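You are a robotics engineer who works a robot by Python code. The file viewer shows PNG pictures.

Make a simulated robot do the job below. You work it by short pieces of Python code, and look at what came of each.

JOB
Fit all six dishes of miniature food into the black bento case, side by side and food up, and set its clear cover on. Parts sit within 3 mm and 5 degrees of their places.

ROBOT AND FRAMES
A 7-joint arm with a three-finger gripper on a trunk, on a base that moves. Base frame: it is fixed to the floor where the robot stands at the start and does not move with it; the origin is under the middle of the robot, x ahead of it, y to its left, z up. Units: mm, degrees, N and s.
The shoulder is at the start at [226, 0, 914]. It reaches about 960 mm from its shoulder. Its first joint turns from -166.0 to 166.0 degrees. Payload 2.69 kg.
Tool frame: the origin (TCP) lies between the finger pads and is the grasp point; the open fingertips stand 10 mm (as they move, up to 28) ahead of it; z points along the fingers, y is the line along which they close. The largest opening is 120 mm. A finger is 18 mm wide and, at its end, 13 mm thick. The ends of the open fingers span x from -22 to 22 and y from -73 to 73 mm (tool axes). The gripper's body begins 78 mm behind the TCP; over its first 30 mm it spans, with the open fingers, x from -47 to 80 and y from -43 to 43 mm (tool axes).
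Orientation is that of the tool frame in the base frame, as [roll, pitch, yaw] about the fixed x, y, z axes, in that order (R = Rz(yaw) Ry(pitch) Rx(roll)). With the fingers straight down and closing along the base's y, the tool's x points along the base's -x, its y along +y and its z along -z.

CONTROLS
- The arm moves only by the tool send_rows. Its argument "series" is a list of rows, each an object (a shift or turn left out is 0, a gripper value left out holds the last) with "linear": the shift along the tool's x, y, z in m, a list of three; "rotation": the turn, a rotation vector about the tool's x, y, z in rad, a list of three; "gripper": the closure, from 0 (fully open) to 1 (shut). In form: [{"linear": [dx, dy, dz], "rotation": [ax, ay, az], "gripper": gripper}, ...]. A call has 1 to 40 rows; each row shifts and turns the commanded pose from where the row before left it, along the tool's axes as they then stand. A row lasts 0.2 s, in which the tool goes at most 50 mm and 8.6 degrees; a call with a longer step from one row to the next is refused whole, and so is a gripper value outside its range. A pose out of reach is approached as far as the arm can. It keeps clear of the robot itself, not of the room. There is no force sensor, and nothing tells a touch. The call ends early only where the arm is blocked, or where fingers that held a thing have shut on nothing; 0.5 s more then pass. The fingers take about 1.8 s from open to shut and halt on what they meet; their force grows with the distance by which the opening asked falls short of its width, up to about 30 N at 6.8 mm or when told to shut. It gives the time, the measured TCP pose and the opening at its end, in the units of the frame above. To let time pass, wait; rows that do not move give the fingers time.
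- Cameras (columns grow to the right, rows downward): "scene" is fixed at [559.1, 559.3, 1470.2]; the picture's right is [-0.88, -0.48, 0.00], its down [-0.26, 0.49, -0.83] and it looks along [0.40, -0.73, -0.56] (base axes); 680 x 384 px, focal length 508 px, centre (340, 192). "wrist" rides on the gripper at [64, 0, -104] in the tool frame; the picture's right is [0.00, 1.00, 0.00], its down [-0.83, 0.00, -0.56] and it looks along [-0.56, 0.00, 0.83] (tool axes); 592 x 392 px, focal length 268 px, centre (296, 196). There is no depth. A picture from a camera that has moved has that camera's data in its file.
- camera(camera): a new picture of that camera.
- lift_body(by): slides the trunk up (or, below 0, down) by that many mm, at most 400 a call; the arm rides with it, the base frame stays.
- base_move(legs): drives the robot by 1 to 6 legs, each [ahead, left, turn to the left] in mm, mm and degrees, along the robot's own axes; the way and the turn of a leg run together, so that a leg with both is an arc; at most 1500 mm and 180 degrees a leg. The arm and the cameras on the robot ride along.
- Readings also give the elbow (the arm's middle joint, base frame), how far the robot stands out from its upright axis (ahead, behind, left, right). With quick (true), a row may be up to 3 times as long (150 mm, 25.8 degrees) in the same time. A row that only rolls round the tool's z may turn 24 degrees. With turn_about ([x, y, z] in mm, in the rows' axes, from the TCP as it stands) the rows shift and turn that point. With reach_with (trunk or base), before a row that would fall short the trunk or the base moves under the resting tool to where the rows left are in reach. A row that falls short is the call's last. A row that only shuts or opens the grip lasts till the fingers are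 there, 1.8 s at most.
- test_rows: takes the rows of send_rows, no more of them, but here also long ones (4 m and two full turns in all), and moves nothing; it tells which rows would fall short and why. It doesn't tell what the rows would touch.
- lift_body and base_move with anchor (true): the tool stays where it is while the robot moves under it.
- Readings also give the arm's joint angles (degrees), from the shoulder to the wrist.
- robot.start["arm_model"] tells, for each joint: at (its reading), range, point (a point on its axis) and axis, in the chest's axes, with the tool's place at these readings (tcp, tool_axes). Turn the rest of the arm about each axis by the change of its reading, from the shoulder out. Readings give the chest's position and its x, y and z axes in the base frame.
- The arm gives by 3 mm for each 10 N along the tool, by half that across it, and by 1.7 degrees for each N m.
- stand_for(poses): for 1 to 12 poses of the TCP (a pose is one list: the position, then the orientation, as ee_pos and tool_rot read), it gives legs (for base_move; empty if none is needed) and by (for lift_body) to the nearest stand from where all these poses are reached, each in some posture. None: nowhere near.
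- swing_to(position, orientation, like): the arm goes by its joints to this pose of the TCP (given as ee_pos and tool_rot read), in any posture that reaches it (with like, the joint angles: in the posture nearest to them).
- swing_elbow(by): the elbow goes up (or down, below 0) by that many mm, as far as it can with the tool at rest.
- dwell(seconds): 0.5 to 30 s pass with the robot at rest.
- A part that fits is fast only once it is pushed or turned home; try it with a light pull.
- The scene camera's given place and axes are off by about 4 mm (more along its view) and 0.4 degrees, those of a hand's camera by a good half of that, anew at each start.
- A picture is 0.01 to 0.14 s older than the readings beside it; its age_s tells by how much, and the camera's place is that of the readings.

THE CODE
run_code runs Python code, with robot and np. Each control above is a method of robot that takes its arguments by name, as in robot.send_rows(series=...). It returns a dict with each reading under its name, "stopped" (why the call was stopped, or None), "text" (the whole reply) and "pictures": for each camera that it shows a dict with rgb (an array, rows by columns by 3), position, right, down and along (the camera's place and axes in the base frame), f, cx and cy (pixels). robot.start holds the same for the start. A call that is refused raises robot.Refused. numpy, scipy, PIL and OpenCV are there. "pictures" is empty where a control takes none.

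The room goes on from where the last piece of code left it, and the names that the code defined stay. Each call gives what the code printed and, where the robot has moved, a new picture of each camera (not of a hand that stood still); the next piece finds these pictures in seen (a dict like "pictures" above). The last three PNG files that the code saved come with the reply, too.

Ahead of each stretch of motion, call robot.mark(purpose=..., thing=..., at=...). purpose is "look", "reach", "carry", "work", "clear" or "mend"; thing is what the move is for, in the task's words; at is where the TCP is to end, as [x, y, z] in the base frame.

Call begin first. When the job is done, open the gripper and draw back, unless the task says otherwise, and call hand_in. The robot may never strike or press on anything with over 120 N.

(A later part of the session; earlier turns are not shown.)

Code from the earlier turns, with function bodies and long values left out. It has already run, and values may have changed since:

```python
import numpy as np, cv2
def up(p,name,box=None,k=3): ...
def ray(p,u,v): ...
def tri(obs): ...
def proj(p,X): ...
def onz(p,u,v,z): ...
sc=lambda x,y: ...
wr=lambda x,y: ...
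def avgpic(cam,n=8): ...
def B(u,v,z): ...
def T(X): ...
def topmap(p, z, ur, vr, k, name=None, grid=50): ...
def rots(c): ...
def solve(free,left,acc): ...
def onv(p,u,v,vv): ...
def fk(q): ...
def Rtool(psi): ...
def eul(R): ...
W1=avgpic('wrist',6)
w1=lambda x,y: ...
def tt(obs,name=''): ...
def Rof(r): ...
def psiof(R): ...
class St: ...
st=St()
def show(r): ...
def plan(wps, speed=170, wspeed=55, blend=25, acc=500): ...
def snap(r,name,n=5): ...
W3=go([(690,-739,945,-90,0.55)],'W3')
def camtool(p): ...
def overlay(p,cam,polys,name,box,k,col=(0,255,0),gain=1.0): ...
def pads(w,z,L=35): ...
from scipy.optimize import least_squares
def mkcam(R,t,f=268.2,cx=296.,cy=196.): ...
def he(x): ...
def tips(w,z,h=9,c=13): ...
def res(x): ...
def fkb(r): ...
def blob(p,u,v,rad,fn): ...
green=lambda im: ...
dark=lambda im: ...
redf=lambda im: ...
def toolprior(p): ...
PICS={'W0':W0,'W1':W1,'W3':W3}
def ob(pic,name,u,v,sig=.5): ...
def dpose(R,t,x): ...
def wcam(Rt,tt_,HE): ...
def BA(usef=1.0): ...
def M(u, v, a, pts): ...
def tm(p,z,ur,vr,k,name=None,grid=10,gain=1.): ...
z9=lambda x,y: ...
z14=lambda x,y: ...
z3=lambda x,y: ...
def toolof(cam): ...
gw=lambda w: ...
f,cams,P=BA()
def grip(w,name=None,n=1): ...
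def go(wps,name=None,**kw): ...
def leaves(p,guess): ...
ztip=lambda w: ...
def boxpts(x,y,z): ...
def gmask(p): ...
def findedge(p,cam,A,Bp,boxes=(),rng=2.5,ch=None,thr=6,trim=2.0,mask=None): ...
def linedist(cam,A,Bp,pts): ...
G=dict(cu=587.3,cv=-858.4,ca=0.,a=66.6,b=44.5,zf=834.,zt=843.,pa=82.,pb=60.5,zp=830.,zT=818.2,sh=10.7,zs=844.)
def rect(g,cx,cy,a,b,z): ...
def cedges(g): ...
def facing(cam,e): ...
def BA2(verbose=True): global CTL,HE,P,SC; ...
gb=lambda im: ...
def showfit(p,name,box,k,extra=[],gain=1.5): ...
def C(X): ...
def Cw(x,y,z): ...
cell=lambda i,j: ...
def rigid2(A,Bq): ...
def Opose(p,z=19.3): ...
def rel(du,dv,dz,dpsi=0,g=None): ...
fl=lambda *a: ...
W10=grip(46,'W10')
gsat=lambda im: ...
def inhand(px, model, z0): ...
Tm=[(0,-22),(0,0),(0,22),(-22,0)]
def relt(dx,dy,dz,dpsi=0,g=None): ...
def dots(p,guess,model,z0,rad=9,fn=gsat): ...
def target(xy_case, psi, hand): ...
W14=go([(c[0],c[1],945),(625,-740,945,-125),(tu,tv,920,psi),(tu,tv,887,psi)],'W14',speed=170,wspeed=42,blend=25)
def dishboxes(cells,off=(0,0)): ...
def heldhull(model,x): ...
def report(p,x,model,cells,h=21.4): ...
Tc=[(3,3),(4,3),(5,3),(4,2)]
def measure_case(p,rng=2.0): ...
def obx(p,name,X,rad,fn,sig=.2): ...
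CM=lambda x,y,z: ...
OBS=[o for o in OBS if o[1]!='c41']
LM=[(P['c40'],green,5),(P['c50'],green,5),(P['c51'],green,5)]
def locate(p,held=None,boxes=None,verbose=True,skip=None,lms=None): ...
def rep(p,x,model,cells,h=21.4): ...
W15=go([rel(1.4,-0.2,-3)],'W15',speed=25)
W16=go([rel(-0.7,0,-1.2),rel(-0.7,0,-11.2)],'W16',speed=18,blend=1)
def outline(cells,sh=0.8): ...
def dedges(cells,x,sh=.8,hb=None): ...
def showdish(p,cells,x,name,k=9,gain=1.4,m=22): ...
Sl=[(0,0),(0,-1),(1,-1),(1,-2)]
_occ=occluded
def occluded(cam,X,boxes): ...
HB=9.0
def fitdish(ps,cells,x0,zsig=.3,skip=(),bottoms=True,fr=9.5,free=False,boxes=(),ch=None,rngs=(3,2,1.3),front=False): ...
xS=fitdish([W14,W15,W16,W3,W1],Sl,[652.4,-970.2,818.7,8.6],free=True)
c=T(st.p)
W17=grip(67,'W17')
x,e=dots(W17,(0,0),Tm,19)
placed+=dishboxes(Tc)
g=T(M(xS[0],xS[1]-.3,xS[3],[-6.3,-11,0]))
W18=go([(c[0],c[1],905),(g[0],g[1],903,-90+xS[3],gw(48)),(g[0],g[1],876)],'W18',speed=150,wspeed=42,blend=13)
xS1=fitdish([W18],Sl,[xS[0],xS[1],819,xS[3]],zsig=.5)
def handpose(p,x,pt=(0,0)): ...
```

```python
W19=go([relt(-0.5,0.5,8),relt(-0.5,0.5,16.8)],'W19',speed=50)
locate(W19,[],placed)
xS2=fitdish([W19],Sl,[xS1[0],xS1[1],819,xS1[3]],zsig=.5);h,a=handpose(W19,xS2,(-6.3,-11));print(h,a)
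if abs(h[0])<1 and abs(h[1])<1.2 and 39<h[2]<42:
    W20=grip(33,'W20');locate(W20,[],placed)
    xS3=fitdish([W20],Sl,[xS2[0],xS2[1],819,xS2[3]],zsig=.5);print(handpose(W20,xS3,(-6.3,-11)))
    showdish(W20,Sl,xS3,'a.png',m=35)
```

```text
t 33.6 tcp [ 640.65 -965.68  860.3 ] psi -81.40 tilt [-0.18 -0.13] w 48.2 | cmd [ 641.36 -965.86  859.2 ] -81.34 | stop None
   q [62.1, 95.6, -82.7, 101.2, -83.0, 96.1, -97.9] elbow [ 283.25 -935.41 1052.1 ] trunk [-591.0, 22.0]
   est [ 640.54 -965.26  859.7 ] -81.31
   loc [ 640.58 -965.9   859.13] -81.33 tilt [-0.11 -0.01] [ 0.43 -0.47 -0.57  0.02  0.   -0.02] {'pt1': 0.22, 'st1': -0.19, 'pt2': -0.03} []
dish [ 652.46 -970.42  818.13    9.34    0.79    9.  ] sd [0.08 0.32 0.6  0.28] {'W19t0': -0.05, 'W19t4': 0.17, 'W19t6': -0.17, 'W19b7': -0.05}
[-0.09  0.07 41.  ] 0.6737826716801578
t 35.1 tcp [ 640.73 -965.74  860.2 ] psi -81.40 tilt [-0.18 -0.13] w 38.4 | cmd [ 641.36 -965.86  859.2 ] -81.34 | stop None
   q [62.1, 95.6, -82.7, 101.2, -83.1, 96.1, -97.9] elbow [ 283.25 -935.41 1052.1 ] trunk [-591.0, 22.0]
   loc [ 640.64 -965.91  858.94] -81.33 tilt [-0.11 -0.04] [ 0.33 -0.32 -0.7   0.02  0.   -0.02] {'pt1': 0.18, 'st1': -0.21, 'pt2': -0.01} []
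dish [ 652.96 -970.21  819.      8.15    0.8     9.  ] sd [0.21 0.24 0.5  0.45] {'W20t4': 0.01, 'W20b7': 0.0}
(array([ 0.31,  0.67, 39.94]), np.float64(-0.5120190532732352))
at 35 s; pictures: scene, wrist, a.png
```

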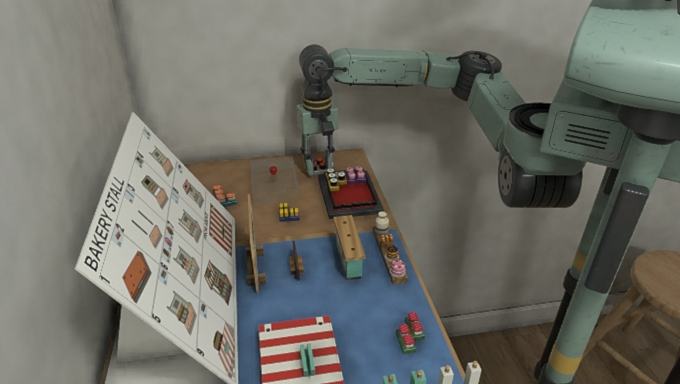

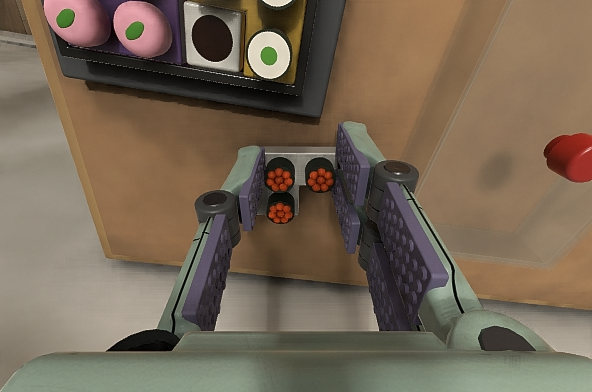

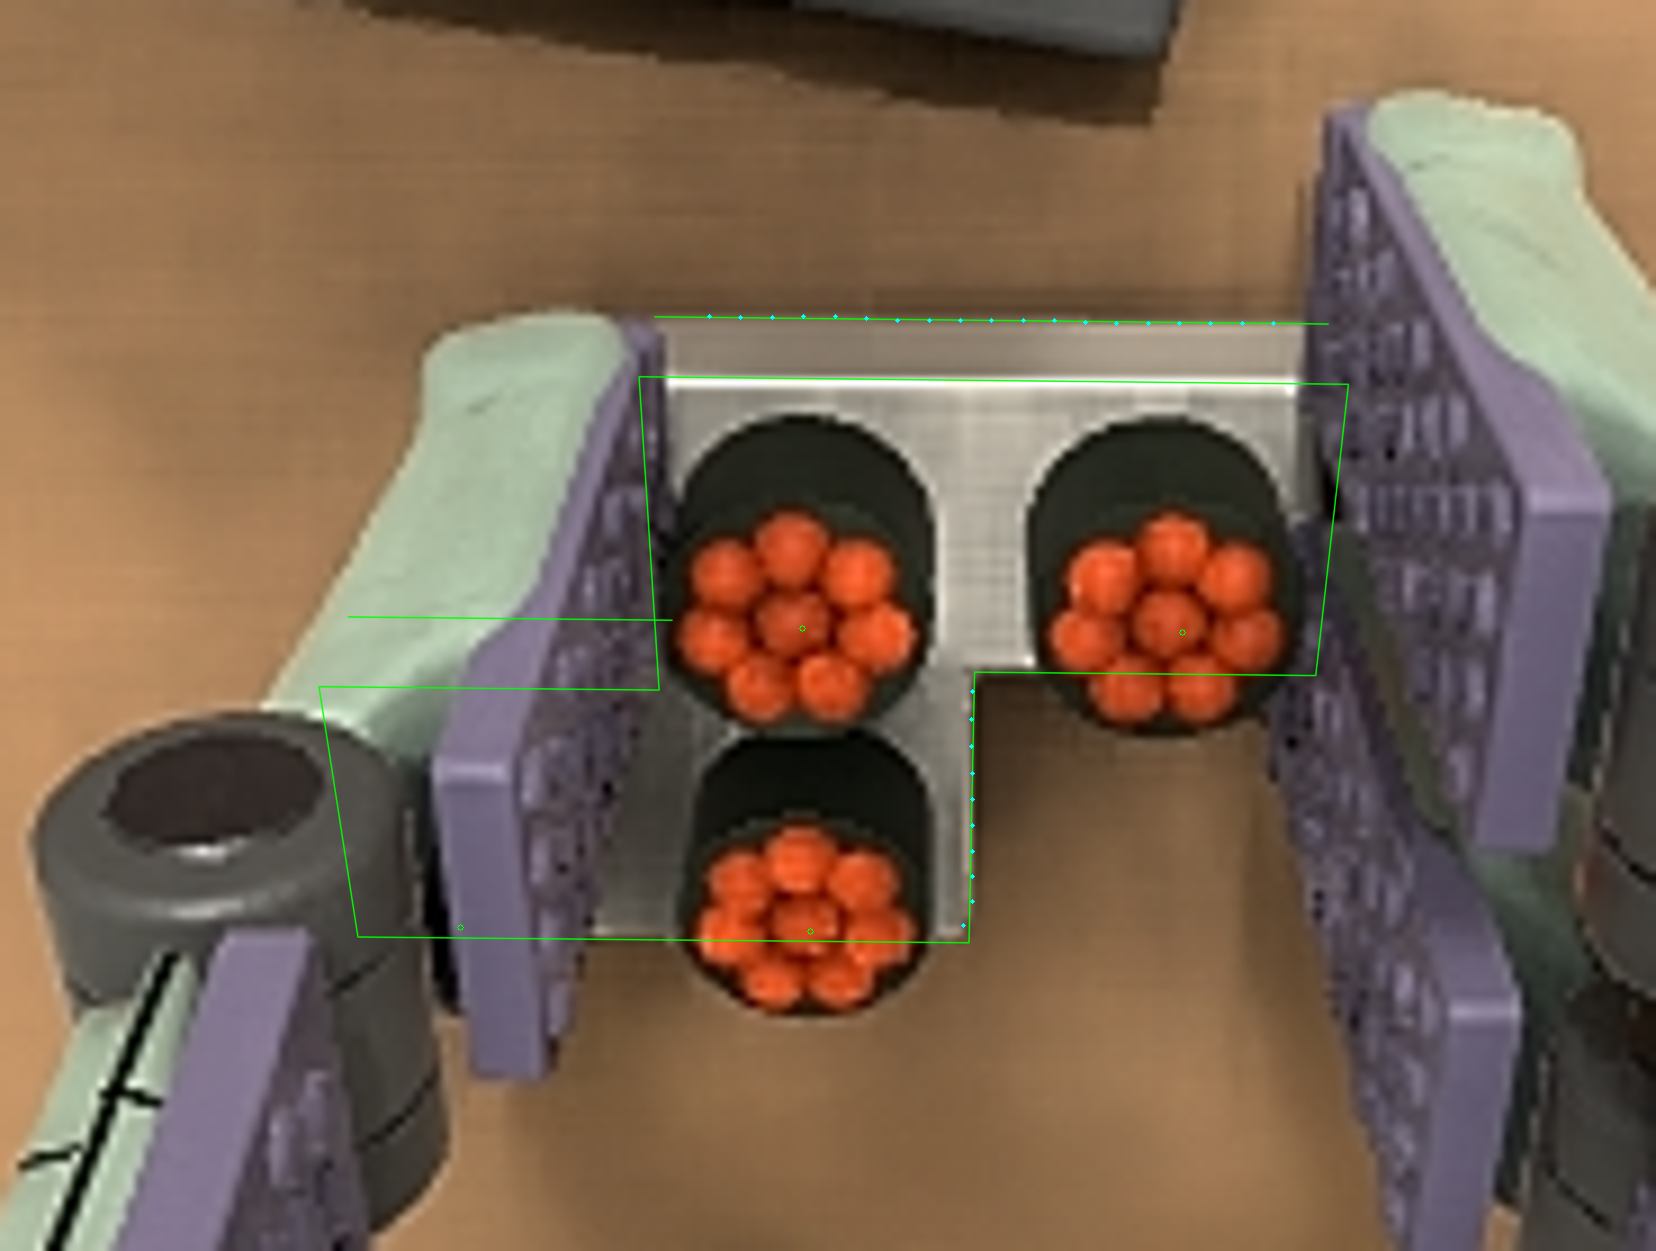

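```python
roe=lambda im:np.clip((im[...,0]-1.75*im[...,1])/(im[...,0]+25),0,.2)
Sm=[(0,22),(0,0),(-22,0)];Sc=[(2,3),(2,2),(3,2)]
SmA=Sm+[(-22,-22)];ScA=Sc+[(3,1)]
print(dots(W19,(-6.3,-11),Sm,20,16,roe))
x,e=dots(W20,(-6.3,-11),Sm,20,16,roe);print(x,e)
Rt,tp=toolof(W20['cam']);hS=tp[2]+.3-819-x[2];print(hS)
psi=-90+G['ca']+x[3]
tu,tv=target(cell(2,2)+[0,0],psi,x[:2]);print(tu,tv,psi)
if e<.5 and abs(x[3])<1:
    robot.mark(purpose='carry',thing='grey S-shaped dish of miniature food',at=fl(tu,tv,875))
    c=T(st.p)
    W21=go([(c[0],c[1],910),(tu,tv,910,psi),(tu,tv,886.5,psi)],'W21',speed=120,wspeed=42,blend=16)
    x,e=dots(W21,(-6.3,-11),Sm,20,16,roe);print(e)
    locate(W21,heldhull(SmA,x),placed);rep(W21,x,SmA,ScA,hS)
    showfit(W21,'a.png',(70,0,400,290),5)
```

```text
(array([ -6.3 , -11.04,  20.44,   0.24]), np.float64(0.1723017625923262))
[ -6.21 -11.14  20.23   0.24] 0.28548979596035906
20.011587258104147
609.5073486896855 -841.2990174475759 -90.08911910067174
t 37.5 tcp [ 608.16 -839.9   886.8 ] psi -89.90 tilt [ 0.2 -0.3] w 38.4 | cmd [ 609.51 -841.3   886.5 ] -90.09 | stop None
   q [66.0, 99.4, -77.4, 123.0, -75.4, 95.2, -70.4] elbow [ 261.5 -928.1 1079.2] trunk [-591.0, 22.0]
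   est [ 608.18 -840.71  886.58] -89.85
0.12660857178076412
   loc [ 608.22 -840.82  887.25] -89.84 tilt [ 0.02 -0.57] [ 0.1  -0.06  0.67 -0.31 -0.09  0.01] {'fl0': -0.37, 'it0': 0.14, 'pt0': 0.11, 'st1': 0.07, 'pt2': -0.1, 'it3': -0.64, 'pb3': 0.5} []
   in hand [ -5.86 -11.19  19.55   0.06] bottom z 847.86 off [-0.38 -1.22] 0.43
at 38 s; pictures: scene, wrist, a.png
```

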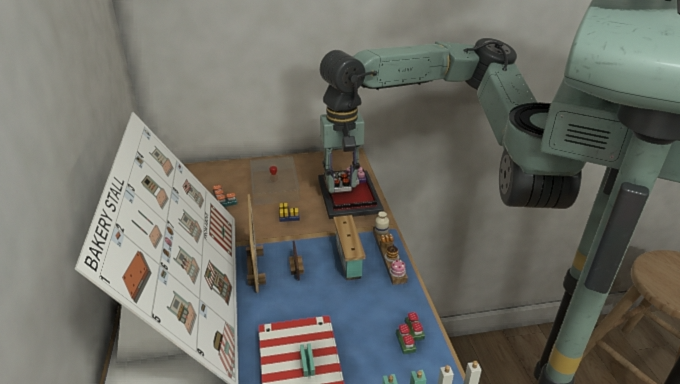

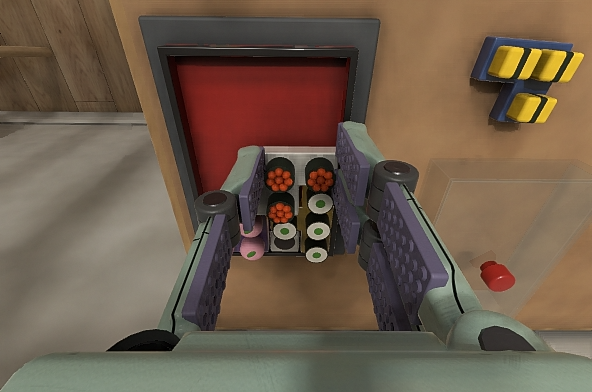

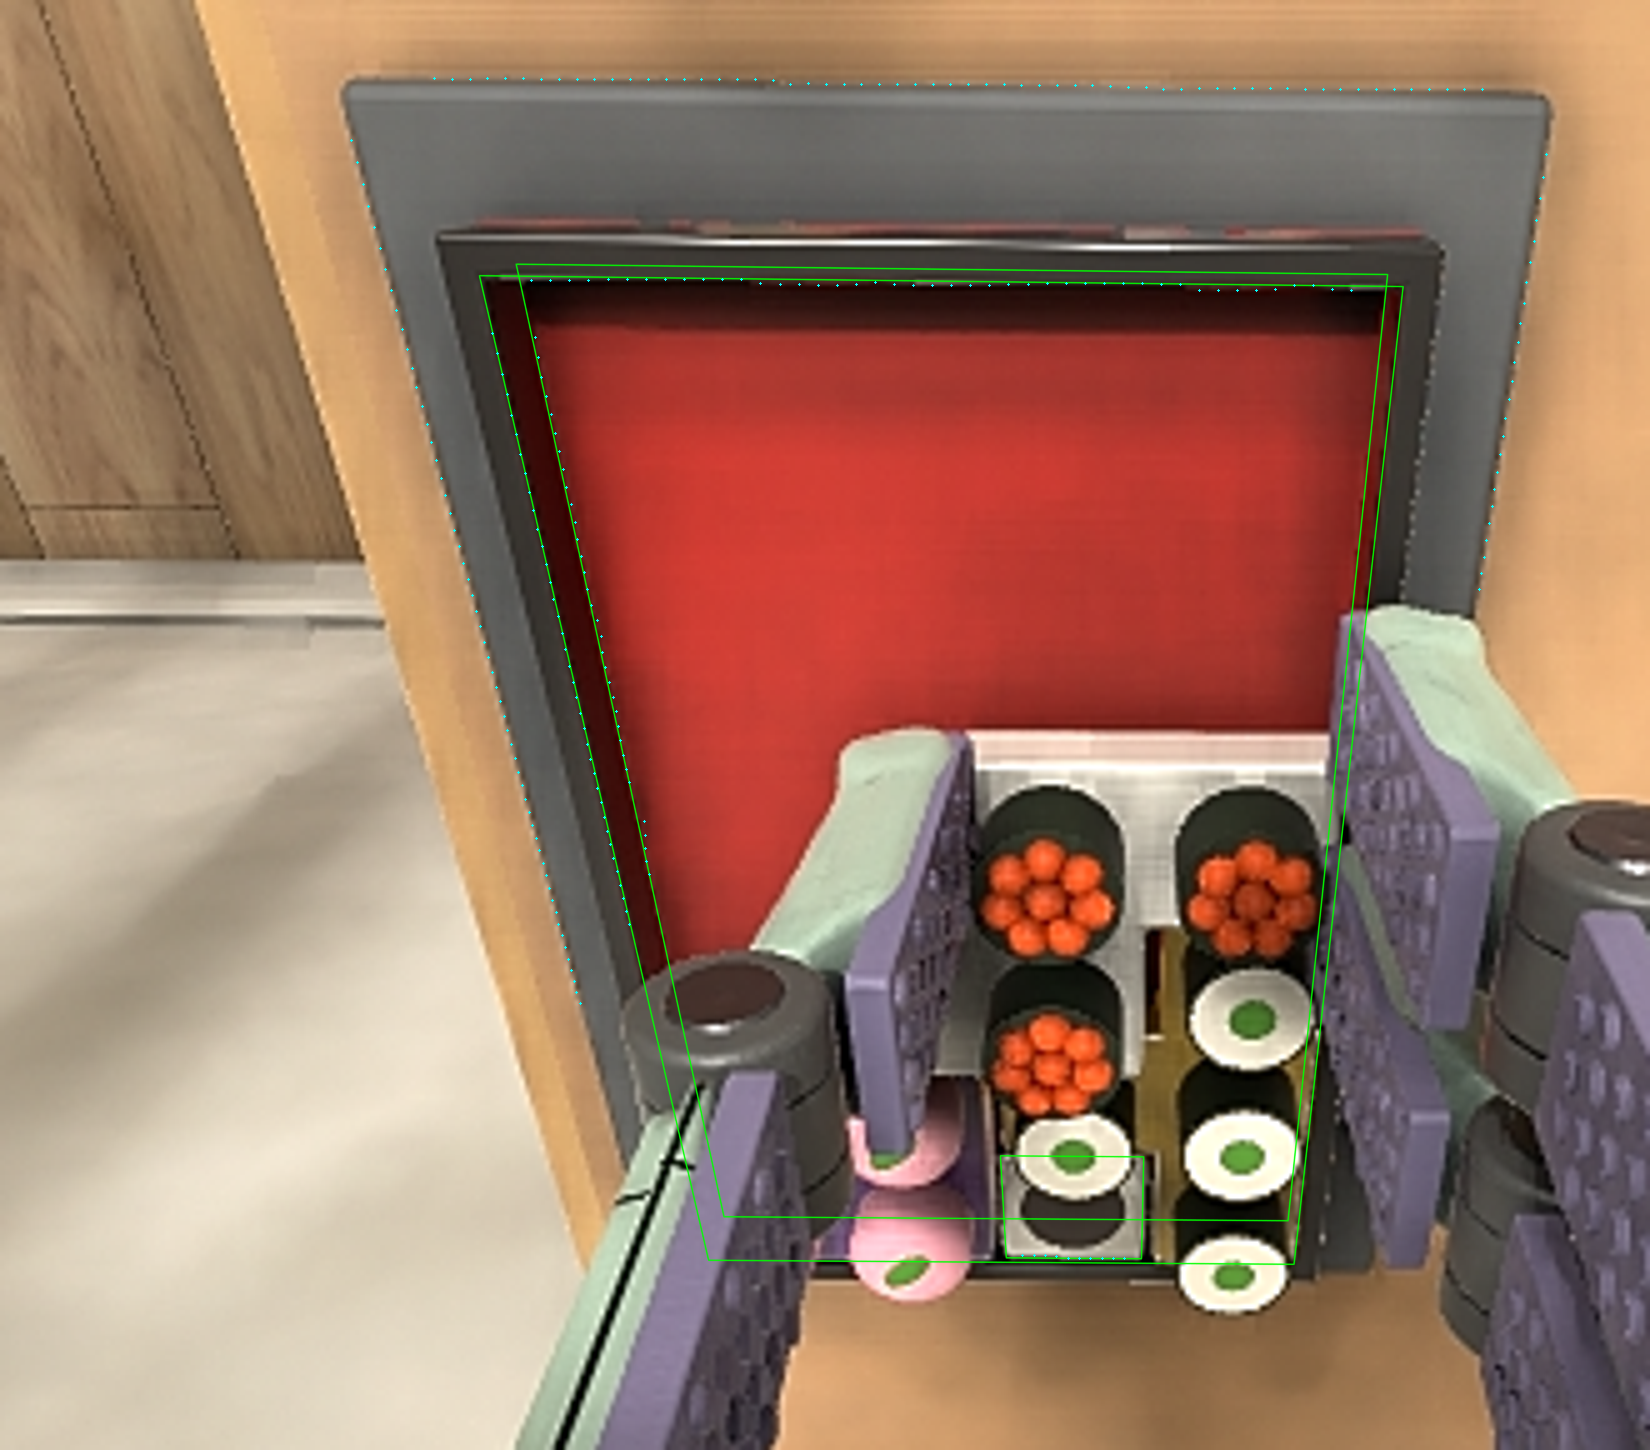

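```python
gn=lambda im:np.clip((im[...,1]-np.maximum(im[...,0],im[...,2]))/(im[...,1]+30),-0.05,1)
for p in (W17,W18,W19,W21): PICS[p['name']]=p
def land(p,cells,off,z,fn,rmm):
    for i,j in cells:
        n='c%d%d'%(i,j);X=P[n] if n in P else CM(*(cell(i,j)+off),z)
        obx(p,n,X,rmm*268/((X-p['cam']['position'])@p['cam']['along']),fn,.15)
land(W17,Tc,(.9,.3),855.8,gsat,4.6);land(W21,Tc,(.9,.3),855.8,gsat,4.4);land(W18,[(5,3)],(.9,.3),855.8,gsat,5);land(W19,[(5,3)],(.9,.3),855.8,gsat,5)
land(W17,[(4,1),(5,1),(4,0),(5,0)],(.3,-.8),855.9,gn,5);land(W18,[(5,1),(5,0)],0,0,gn,6);land(W19,[(5,1),(5,0)],0,0,gn,6);land(W21,[(5,0)],0,0,gn,5);land(W10,[(4,1)],0,0,gn,5)
print()
W21['skip']=['it3']
for it in range(2):
    for p in (W17,W18,W19,W21): measure_case(p,1.5)
    BA2(it==1)
def lmrep():
    for n in P:
        if n[0]=='c' and n[1:].isdigit() and len(n)==3: print(n,C(P[n])-np.r_[cell(int(n[1]),int(n[2])),0],end='; ')
    print()
lmrep()
xSh=np.array([-6.15,-11.15,20.1,.15]);rep(W21,xSh,SmA,ScA,20.2)
```

```text
c33 [ 0.07 -0.23]; c43 [0.16 0.02]; c53 [ 0.17 -0.15]; c42 [ 0.07 -0.14]; c33 [0.87 0.55]; c43 [0.92 0.65]; c53 [0.86 0.8 ]; c42 [0.7  0.73]; c53 [0.81 0.26]; c53 [1.53 0.46]; c41 [0.33 0.16]; c51 [0.37 0.09]; c40 [ 0.17 -0.06]; c50 [ 0.23 -0.04]; c51 [0.13 0.84]; c50 [0.41 0.8 ]; c51 [2.1  1.35]; c50 [3.15 1.47]; code12:7: RuntimeWarning: divide by zero encountered in divide
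  w=np.clip((g-lo)/(hi-lo),.25,.75)-.25;w*=m
code12:7: RuntimeWarning: invalid value encountered in divide
  w=np.clip((g-lo)/(hi-lo),.25,.75)-.25;w*=m
Traceback (most recent call last):
  File "code36", line 9, in <module>
    land(W17,[(4,1),(5,1),(4,0),(5,0)],(.3,-.8),855.9,gn,5);land(W18,[(5,1),(5,0)],0,0,gn,6);land(W19,[(5,1),(5,0)],0,0,gn,6);land(W21,[(5,0)],0,0,gn,5);land(W10,[(4,1)],0,0,gn,5)
                                                                                                                              ~~~~^^^^^^^^^^^^^^^^^^^^^^
  File "code36", line 7, in land
    obx(p,n,X,rmm*268/((X-p['cam']['position'])@p['cam']['along']),fn,.15)
    ~~~^^^^^^^^^^^^^^^^^^^^^^^^^^^^^^^^^^^^^^^^^^^^^^^^^^^^^^^^^^^^^^^^^^^
  File "code26", line 19, in obx
    u,v=proj(p['cam'],X);q=blob(p,u,v,rad,fn);ob(p['name'],name,*q,sig)
                           ~~~~^^^^^^^^^^^^^^
  File "code12", line 6, in blob
    vals=g[m];lo,hi=np.percentile(vals,25),np.percentile(vals,95)
                    ~~~~~~~~~~~~~^^^^^^^^^
IndexError: index -1 is out of bounds for axis 0 with size 0
at 38 s; pictures: none, as the robot has not moved
```

```python
land(W21,[(5,1)],0,0,gn,5);land(W10,[(4,1)],0,0,gn,5)
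print()
W21['skip']=['it3']
for it in range(2):
    for p in (W17,W18,W19,W21): measure_case(p,1.5)
    BA2(it==1)
def lmrep():
    for n in P:
        if n[0]=='c' and n[1:].isdigit() and len(n)==3: print(n,C(P[n])-np.r_[cell(int(n[1]),int(n[2])),0],end='; ')
    print()
lmrep()
print([(o[0],o[1],proj(PICS[o[0]]['cam'],P[o[1]])-o[2:4]) for o in OBS if o[0]!='S' and np.abs(proj(PICS[o[0]]['cam'],P[o[1]])-o[2:4]).max()>2*o[4]])
xSh=np.array([-6.15,-11.15,20.1,.15]);rep(W21,xSh,SmA,ScA,20.2)
```

```text
c51 [-0.04  0.73]; c41 [-0.01  0.05]; 
HE [ 0.68 -2.44  1.83 -0.02  0.33 -0.13 10.05 27.51  8.9  12.82] [0.17 0.18 0.39 0.05 0.04 0.05] cost 80.5602962951458
{'cu': (587.36, 0.18), 'cv': (-858.15, 0.22), 'ca': (-0.3, 0.06), 'a': (66.62, 0.1), 'b': (44.45, 0.06), 'zf': (834.45, 0.42), 'zt': (843.83, 0.41), 'pa': (82.11, 0.12), 'pb': (60.2, 0.11), 'zp': (829.83, 0.44), 'zT': (818.98, 0.46), 'sh': (10.17, 0.11), 'zs': (843.76, 0.45)}
W0 [ 394.29 -304.47 1064.7 ] -38.89 [ 0.02  0.01  0.15 -0.01 -0.02 -0.  ] {}
W1 [ 536.14 -738.89 1065.17] -39.01 [-0.34  0.51  0.14  0.03  0.02 -0.01] {'it0': 0.11, 'pb0': 0.04, 'sb0': -0.09, 'fl1': 0.16, 'it1': -0.23, 'st1': 0.18, 'fl2': 0.28, 'it2': -0.17, 'pt2': -0.08, 'st2': 0.08, 'it3': -0.12, 'pb3': -0.04, 'sb3': 0.18}
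W3 [ 688.7  -738.94  944.04] -89.82 [ 0.13 -0.33 -0.08  0.01  0.02  0.05] {'fl0': -0.0, 'it0': -0.02, 'pt0': 0.01, 'it2': -0.04, 'pb2': -0.1, 'it3': 0.01, 'pb3': 0.02}
W4 [ 699.76 -738.    876.83] -92.04 [-0.09  0.54 -0.23 -0.01 -0.02 -0.02] {'fl0': -0.05, 'it0': -0.06, 'pt0': 0.12, 'pb2': 0.09, 'it3': 0.05, 'pb3': 0.0}
W5 [ 698.3  -738.21  859.96] -92.06 [-0.37  0.33 -0.01  0.02  0.   -0.07] {'fl0': -0.01, 'it0': 0.02, 'pt0': -0.05, 'pb2': 0.0, 'it3': -0.06, 'pb3': -0.05}
W7 [ 566.4  -901.27  892.45] -89.95 [ 0.04  0.57 -0.54  0.01 -0.    0.02] {'pt0': 0.04, 'fl2': 0.02, 'it2': 0.03, 'pt2': -0.04}
W11 [ 630.98 -497.84  881.87] -7.32 [-0.09 -0.42 -0.17 -0.01  0.   -0.  ] {}
W9 [ 564.49 -902.35  876.11] -89.98 [-0.33 -0.26 -0.4  -0.01 -0.    0.02] {'pt0': 0.01, 'fl2': 0.04, 'it2': 0.02, 'pt2': -0.02}
W14 [ 618.61 -891.11  889.07] -180.16 [ 0.31 -0.7   0.12  0.01 -0.01 -0.02] {'fl0': 0.06, 'it0': -0.03, 'it2': 0.0, 'it3': 0.02, 'pt3': -0.06}
W10 [ 564.3  -902.87  876.1 ] -90.00 [ 0.49  0.84  0.12  0.   -0.01  0.02] {'pt0': -0.03, 'fl2': 0.03, 'it2': -0.03, 'pt2': -0.05}
W17 [ 620.93 -892.08  874.11] -180.21 [ 0.63 -0.14 -0.09  0.01  0.01 -0.01] {'fl0': 0.12, 'it0': -0.09, 'pt1': 0.18, 'st1': -0.24, 'it2': -0.15, 'it3': 0.1, 'pt3': -0.08}
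W18 [ 639.88 -964.95  876.21] -81.28 [-0.84 -0.17  0.07 -0.   -0.02  0.  ] {'pt0': 0.09, 'pt1': -0.12, 'st1': -0.03, 'pt2': 0.03}
W19 [ 640.57 -965.45  859.95] -81.32 [ 0.14 -0.12  0.26  0.02  0.01 -0.01] {'pt1': 0.11, 'st1': 0.07, 'pt2': -0.03}
W21 [ 608.11 -841.06  887.02] -89.85 [ 0.17 -0.31  0.44 -0.    0.01  0.01] {'fl0': -0.33, 'it0': 0.16, 'pt0': 0.02, 'st1': 0.13, 'pt2': -0.08, 'pb3': 0.05}
c33 [  1.     0.67 856.33]; c40 [  0.47  -0.8  855.96]; c41 [  0.48  -0.82 856.04]; c42 [  0.93   0.71 856.31]; c43 [  0.92   0.65 856.42]; c50 [  0.48  -0.81 855.96]; c51 [  0.47  -0.8  856.04]; c53 [  0.82   0.68 856.37]; 
[('W7', 'S1', array([ 0.27, -1.94]))]
   in hand [ -6.15 -11.15  20.1    0.15] bottom z 846.77 off [ 0.22 -1.28] 0.31
at 38 s; pictures: none, as the robot has not moved
```

```python
LT=lambda *ns:[(P['c%s'%n],gsat if n in('33','43','53','42') else gn,4.4) for n in ns]
W22=go([rel(1.0,-0.4,-2,-0.2),rel(1.0,-0.4,-12.0,-0.2)],'W22',speed=20,blend=1)
x,e=dots(W22,(-6.3,-11),Sm,20,16,roe);print(x,e)
locate(W22,heldhull(SmA,x),placed,skip=['it3'],lms=LT('33','43','53','42'));rep(W22,xSh,SmA,ScA,20.2)
showfit(W22,'a.png',(170,90,400,300),7)
Vl=[(0,0),(0,-1),(1,0)]
xV=fitdish([W21,W22,W1],Vl,[741.3,-796,819,-3.5],fr=(7.5,9.8));showdish(W22,Vl,xV,'b.png',k=8,m=10)
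```

```text
t 38.6 tcp [ 610.1  -841.48  875.9 ] psi -90.40 tilt [ 0.1 -0.2] w 38.4 | cmd [ 610.51 -841.7   874.5 ] -90.29 | stop None
   q [65.8, 98.8, -78.8, 123.1, -76.7, 94.5, -70.0] elbow [ 262.54 -927.78 1072.6 ] trunk [-591.0, 22.0]
   est [ 609.63 -841.99  875.74] -90.32
[ -5.98 -11.18  19.67   0.17] 0.01563929584210655
   loc [ 609.76 -842.2   876.04] -90.32 tilt [ 0.08 -0.21] [ 0.23 -0.08  0.31  0.03  0.    0.  ] {'fl0': -0.21, 'it0': 0.12, 'pt0': 0.05, 'st1': 0.12, 'pt2': -0.13, 'pt3': -0.13} [array([-0.04,  0.01]), array([-0.08,  0.08]), array([0.03, 0.  ]), array([-0.05,  0.02])]
   in hand [ -6.15 -11.15  20.1    0.15] bottom z 835.79 off [1.22 0.19] -0.17
dish [ 741.68 -796.97  818.27   -3.75    0.56    8.71] sd [0.41 0.09 0.55 0.15] {'W21b0': -0.06, 'W21t1': 0.22, 'W21b2': -0.02, 'W21t3': -0.07, 'W21t4': -0.28, 'W21t5': 0.04, 'W22b0': -0.08, 'W22t1': 0.12, 'W22b2': -0.04, 'W22t3': 0.17, 'W22t4': -0.17, 'W22t5': 0.23, 'W1b0': -0.19, 'W1t1': -0.14, 'W1b2': -0.17, 'W1t3': -0.32, 'W1t4': -0.05}
at 39 s; pictures: scene, wrist, a.png, b.png
```

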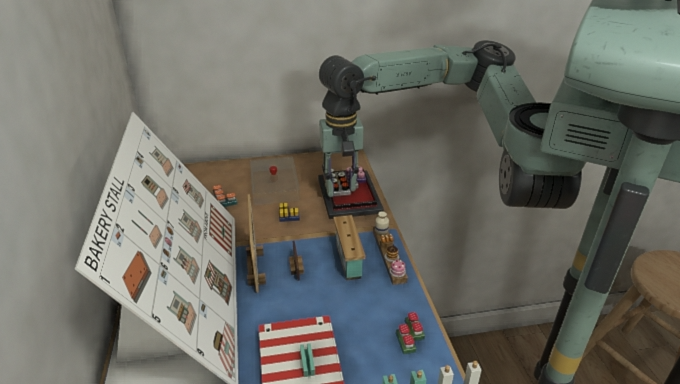

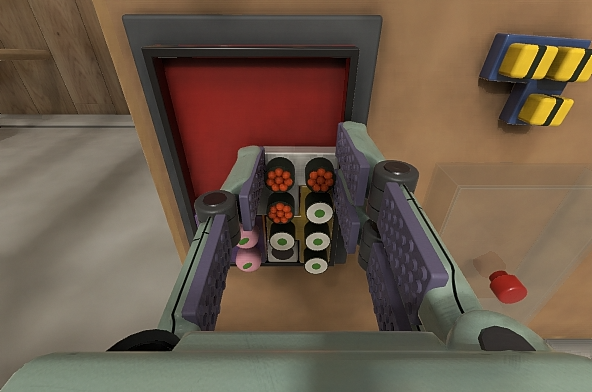

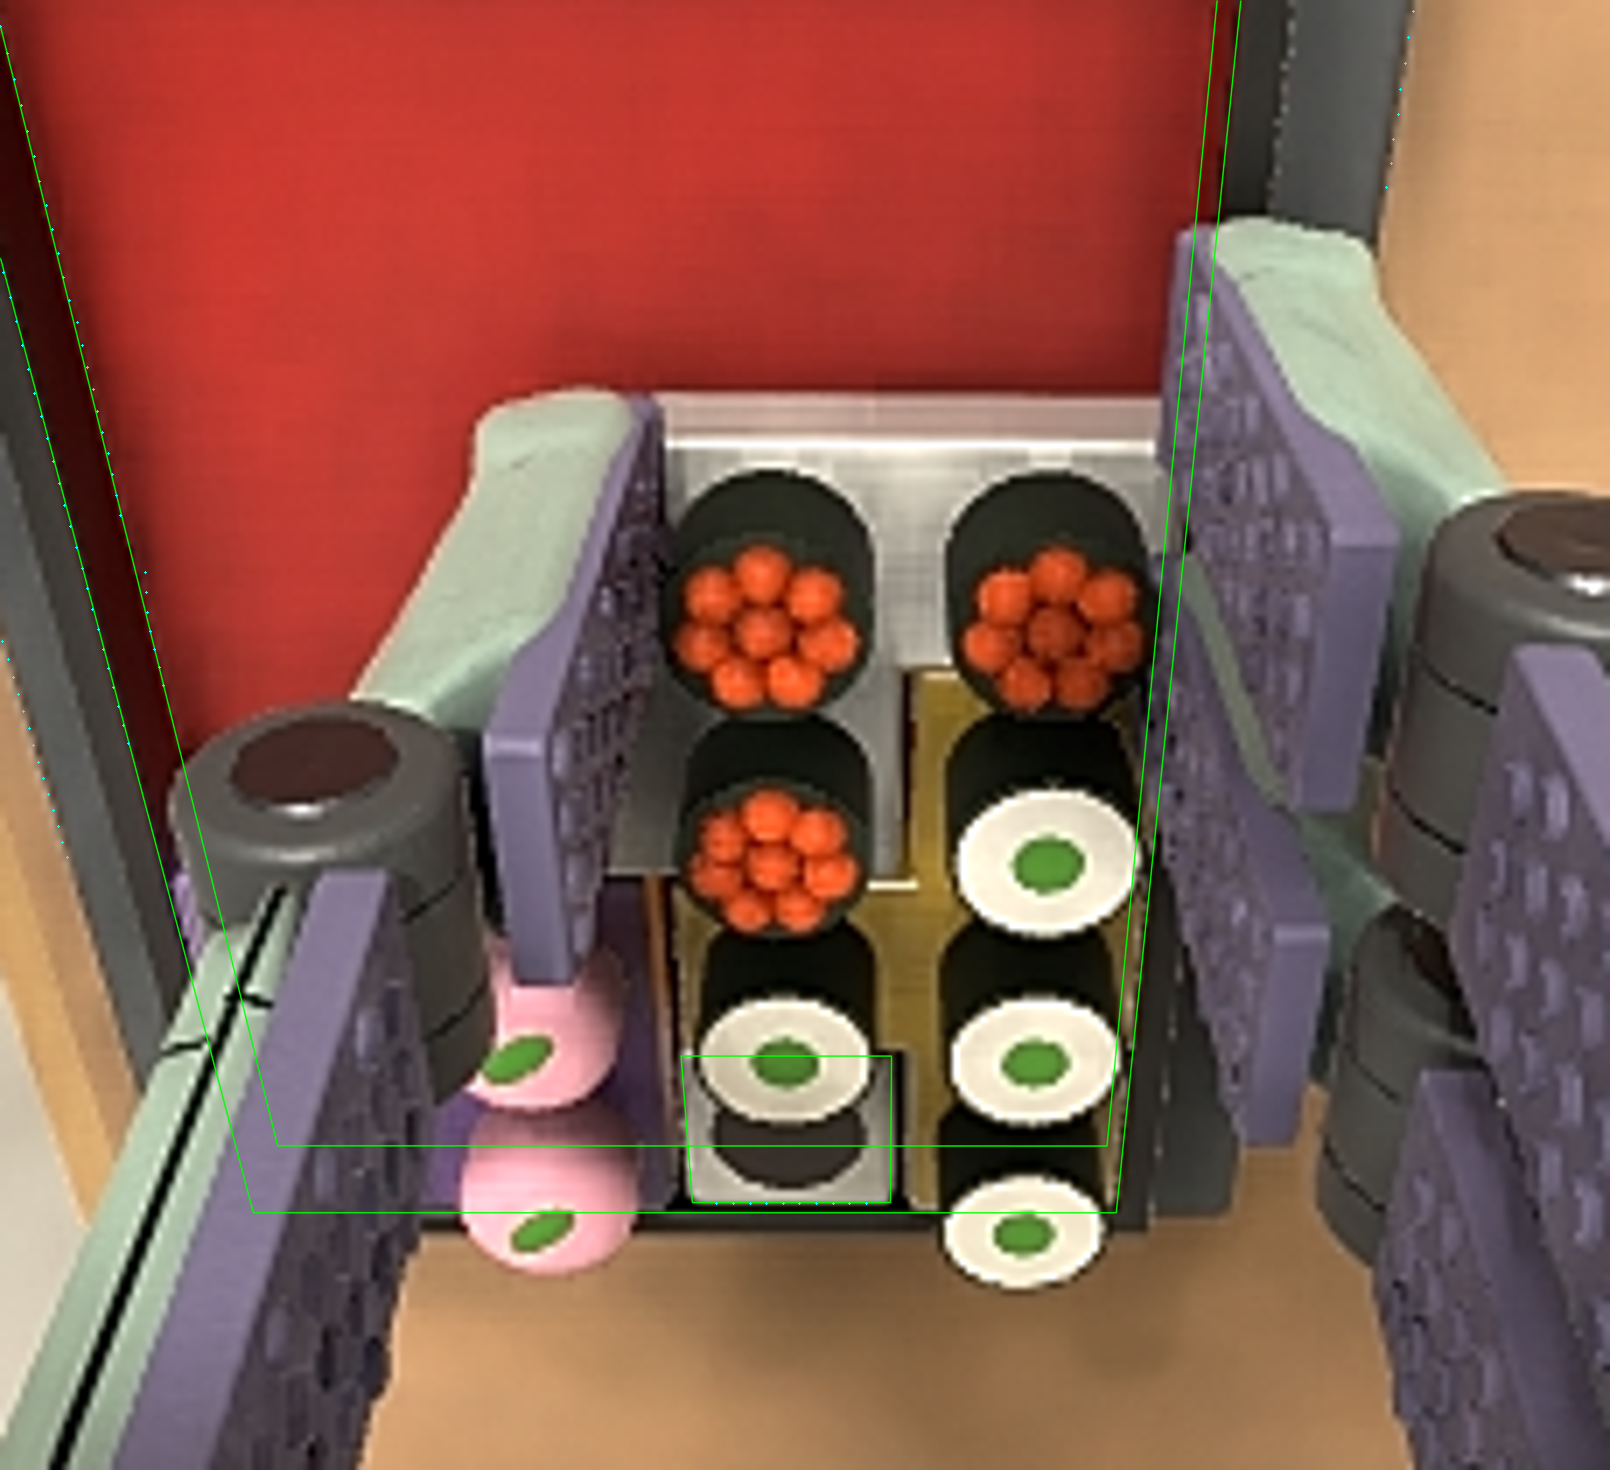

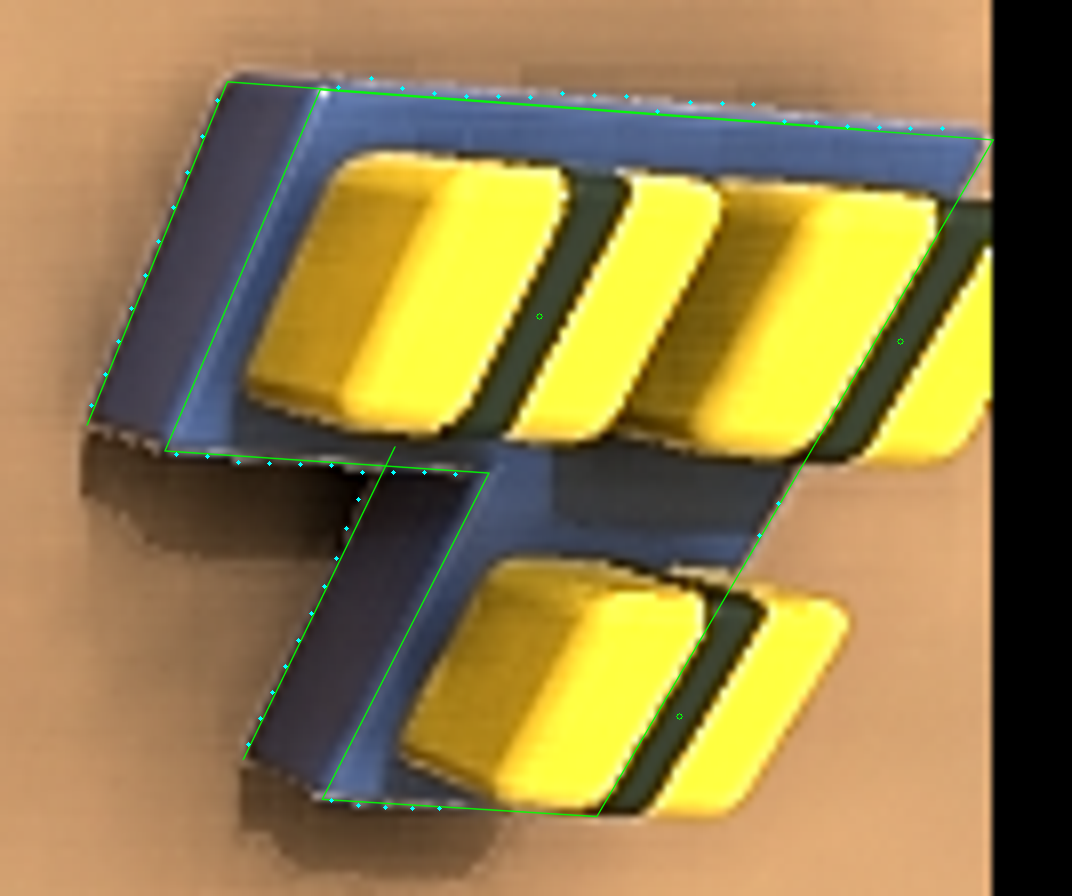

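```python
W23=go([rel(0.2,0,-1.2)],'W23',speed=15)
c=T(st.p)
robot.mark(purpose='clear',thing='grey S-shaped dish of miniature food',at=fl(*c))
W24=grip(45,'W24')
x,e=dots(W24,(-6.3,-11),Sm,20,16,roe);print(x,e)
locate(W24,heldhull(SmA,x),placed,skip=['it3'],lms=LT('33','43','53','42'));o,a,zb=rep(W24,x,SmA,ScA,20.4)
if abs(zb-834.5)<1.5:
    placed+=dishboxes(ScA)
    g=T(M(xV[0],xV[1],xV[3],[0,-20,0]));print(g)
    robot.mark(purpose='reach',thing='blue egg dish of miniature food',at=fl(g[0],g[1],859))
    W25=go([(c[0],c[1],904),(g[0],g[1],897,xV[3],gw(25)),(g[0],g[1],876)],'W25',speed=150,wspeed=42,blend=13)
    xV1=fitdish([W25],Vl,[xV[0],xV[1],819,xV[3]],fr=(7.5,9.8));print(handpose(W25,xV1,(0,-20)))
    showdish(W25,Vl,xV1,'a.png',m=35)
```

```text
t 39.0 tcp [ 610.09 -841.34  875.9 ] psi -90.40 tilt [ 0.1 -0.3] w 38.4 | cmd [ 610.71 -841.7   873.3 ] -90.29 | stop None
   q [65.7, 98.8, -78.8, 123.1, -76.8, 94.4, -69.9] elbow [ 260.82 -931.02 1076.2 ] trunk [-591.0, 22.0]
   est [ 609.91 -841.83  875.73] -90.33
t 39.6 tcp [ 610.01 -841.27  874.8 ] psi -90.30 tilt [0.2 0.1] w 45.2 | cmd [ 610.71 -841.7   873.3 ] -90.29 | stop None
   q [65.8, 98.6, -78.9, 123.1, -76.6, 94.3, -70.1] elbow [ 259.79 -926.72 1072.6 ] trunk [-591.0, 22.0]
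[ -6.38 -11.23  19.04   0.23] 0.33736310322723284
   loc [ 609.76 -841.61  875.01] -90.29 tilt [0.16 0.12] [-0.07 -0.46  0.75  0.   -0.03 -0.04] {'fl0': -0.27, 'it0': 0.19, 'pt0': 0.09, 'st1': -0.05, 'pt2': -0.13, 'pt3': -0.01} [array([-0.08, -0.01]), array([-0.07,  0.03]), array([-0.08, -0.04]), array([-0.06, -0.04])]
   in hand [ -6.38 -11.23  19.04   0.23] bottom z 835.50 off [0.64 0.15] -0.22
[ 721.72 -795.66    0.  ]
t 42.8 tcp [ 722.38 -796.26  876.2 ] psi -3.50 tilt [ 0.2  -0.01] w 23.9 | cmd [ 721.72 -795.66  876.  ] -3.75 | stop None
   q [44.9, 95.2, -78.7, 110.5, -81.2, 98.5, -148.7] elbow [ 394.12 -930.23 1053.4 ] trunk [-591.0, 22.0]
   est [ 721.93 -795.5   876.64] -3.48
dish [ 742.22 -796.36  818.95   -3.49    0.75    8.99] sd [0.17 0.16 0.31 0.42] {'W25b0': -0.1, 'W25t1': 0.25, 'W25t4': -0.24, 'W25t5': 0.2}
(array([-0.12,  0.35, 57.69]), np.float64(-0.010869007276447462))
at 43 s; pictures: scene, wrist, a.png
```

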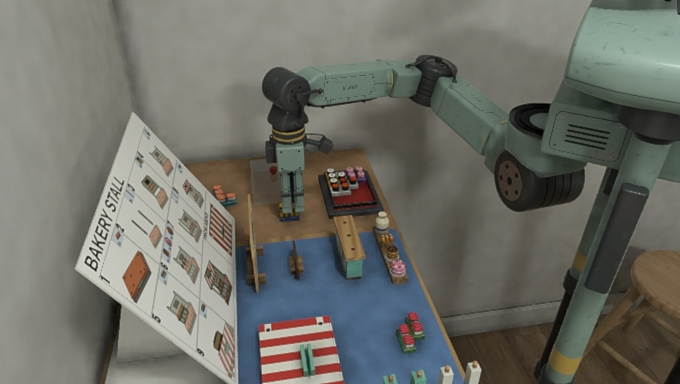

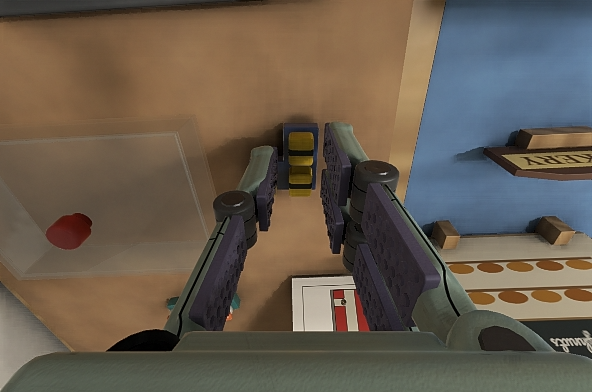

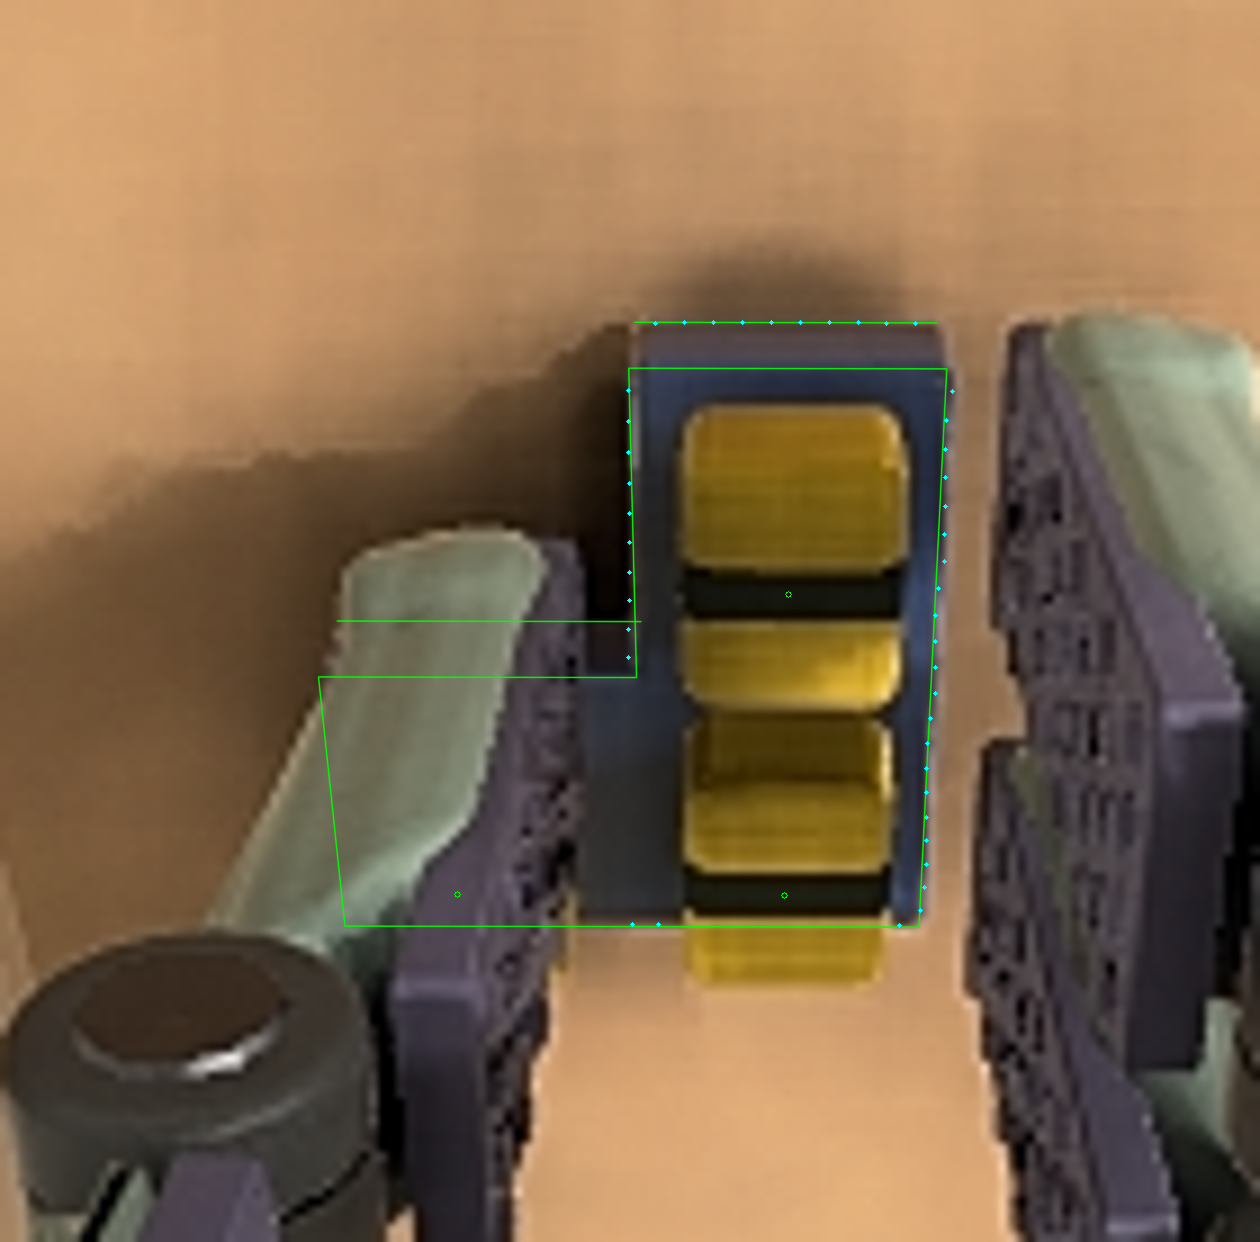

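```python
W26=go([relt(0.2,0.4,8),relt(0.2,0.4,17.2)],'W26',speed=50)
xV2=fitdish([W26],Vl,[xV1[0],xV1[1],819,xV1[3]],fr=(7.5,9.8));h,a=handpose(W26,xV2,(0,-20));print(h,a)
if abs(h[0])<1.2 and abs(h[1])<1.2 and 39<h[2]<42.3:
    W27=grip(8,'W27')
    up(W27,'b.png',(240,100,370,230),10)
showdish(W26,Vl,xV2,'a.png',m=35)
```

```text
t 44.0 tcp [ 721.55 -794.43  859.2 ] psi -3.70 tilt [ 0.2  -0.01] w 23.9 | cmd [ 721.55 -795.25  858.8 ] -3.75 | stop None
   q [45.2, 94.0, -80.5, 111.3, -82.9, 97.2, -148.5] elbow [ 389.5  -929.58 1046.  ] trunk [-591.0, 22.0]
   est [ 721.56 -795.23  858.58] -3.62
dish [ 742.22 -796.12  818.93   -3.81    0.79    8.99] sd [0.18 0.13 0.32 0.36] {'W26b0': -0.0, 'W26t1': 0.2, 'W26t4': -0.28, 'W26t5': 0.17}
[-0.55  0.47 39.65] -0.18779384592062343
t 45.1 tcp [ 721.61 -794.35  859.3 ] psi -3.60 tilt [ 0.19 -0.11] w 13.9 | cmd [ 721.55 -795.25  858.8 ] -3.75 | stop None
   q [45.2, 93.9, -80.5, 111.3, -82.9, 97.2, -148.5] elbow [ 389.5  -929.58 1046.  ] trunk [-591.0, 22.0]
at 45 s; pictures: scene, wrist, b.png, a.png
```

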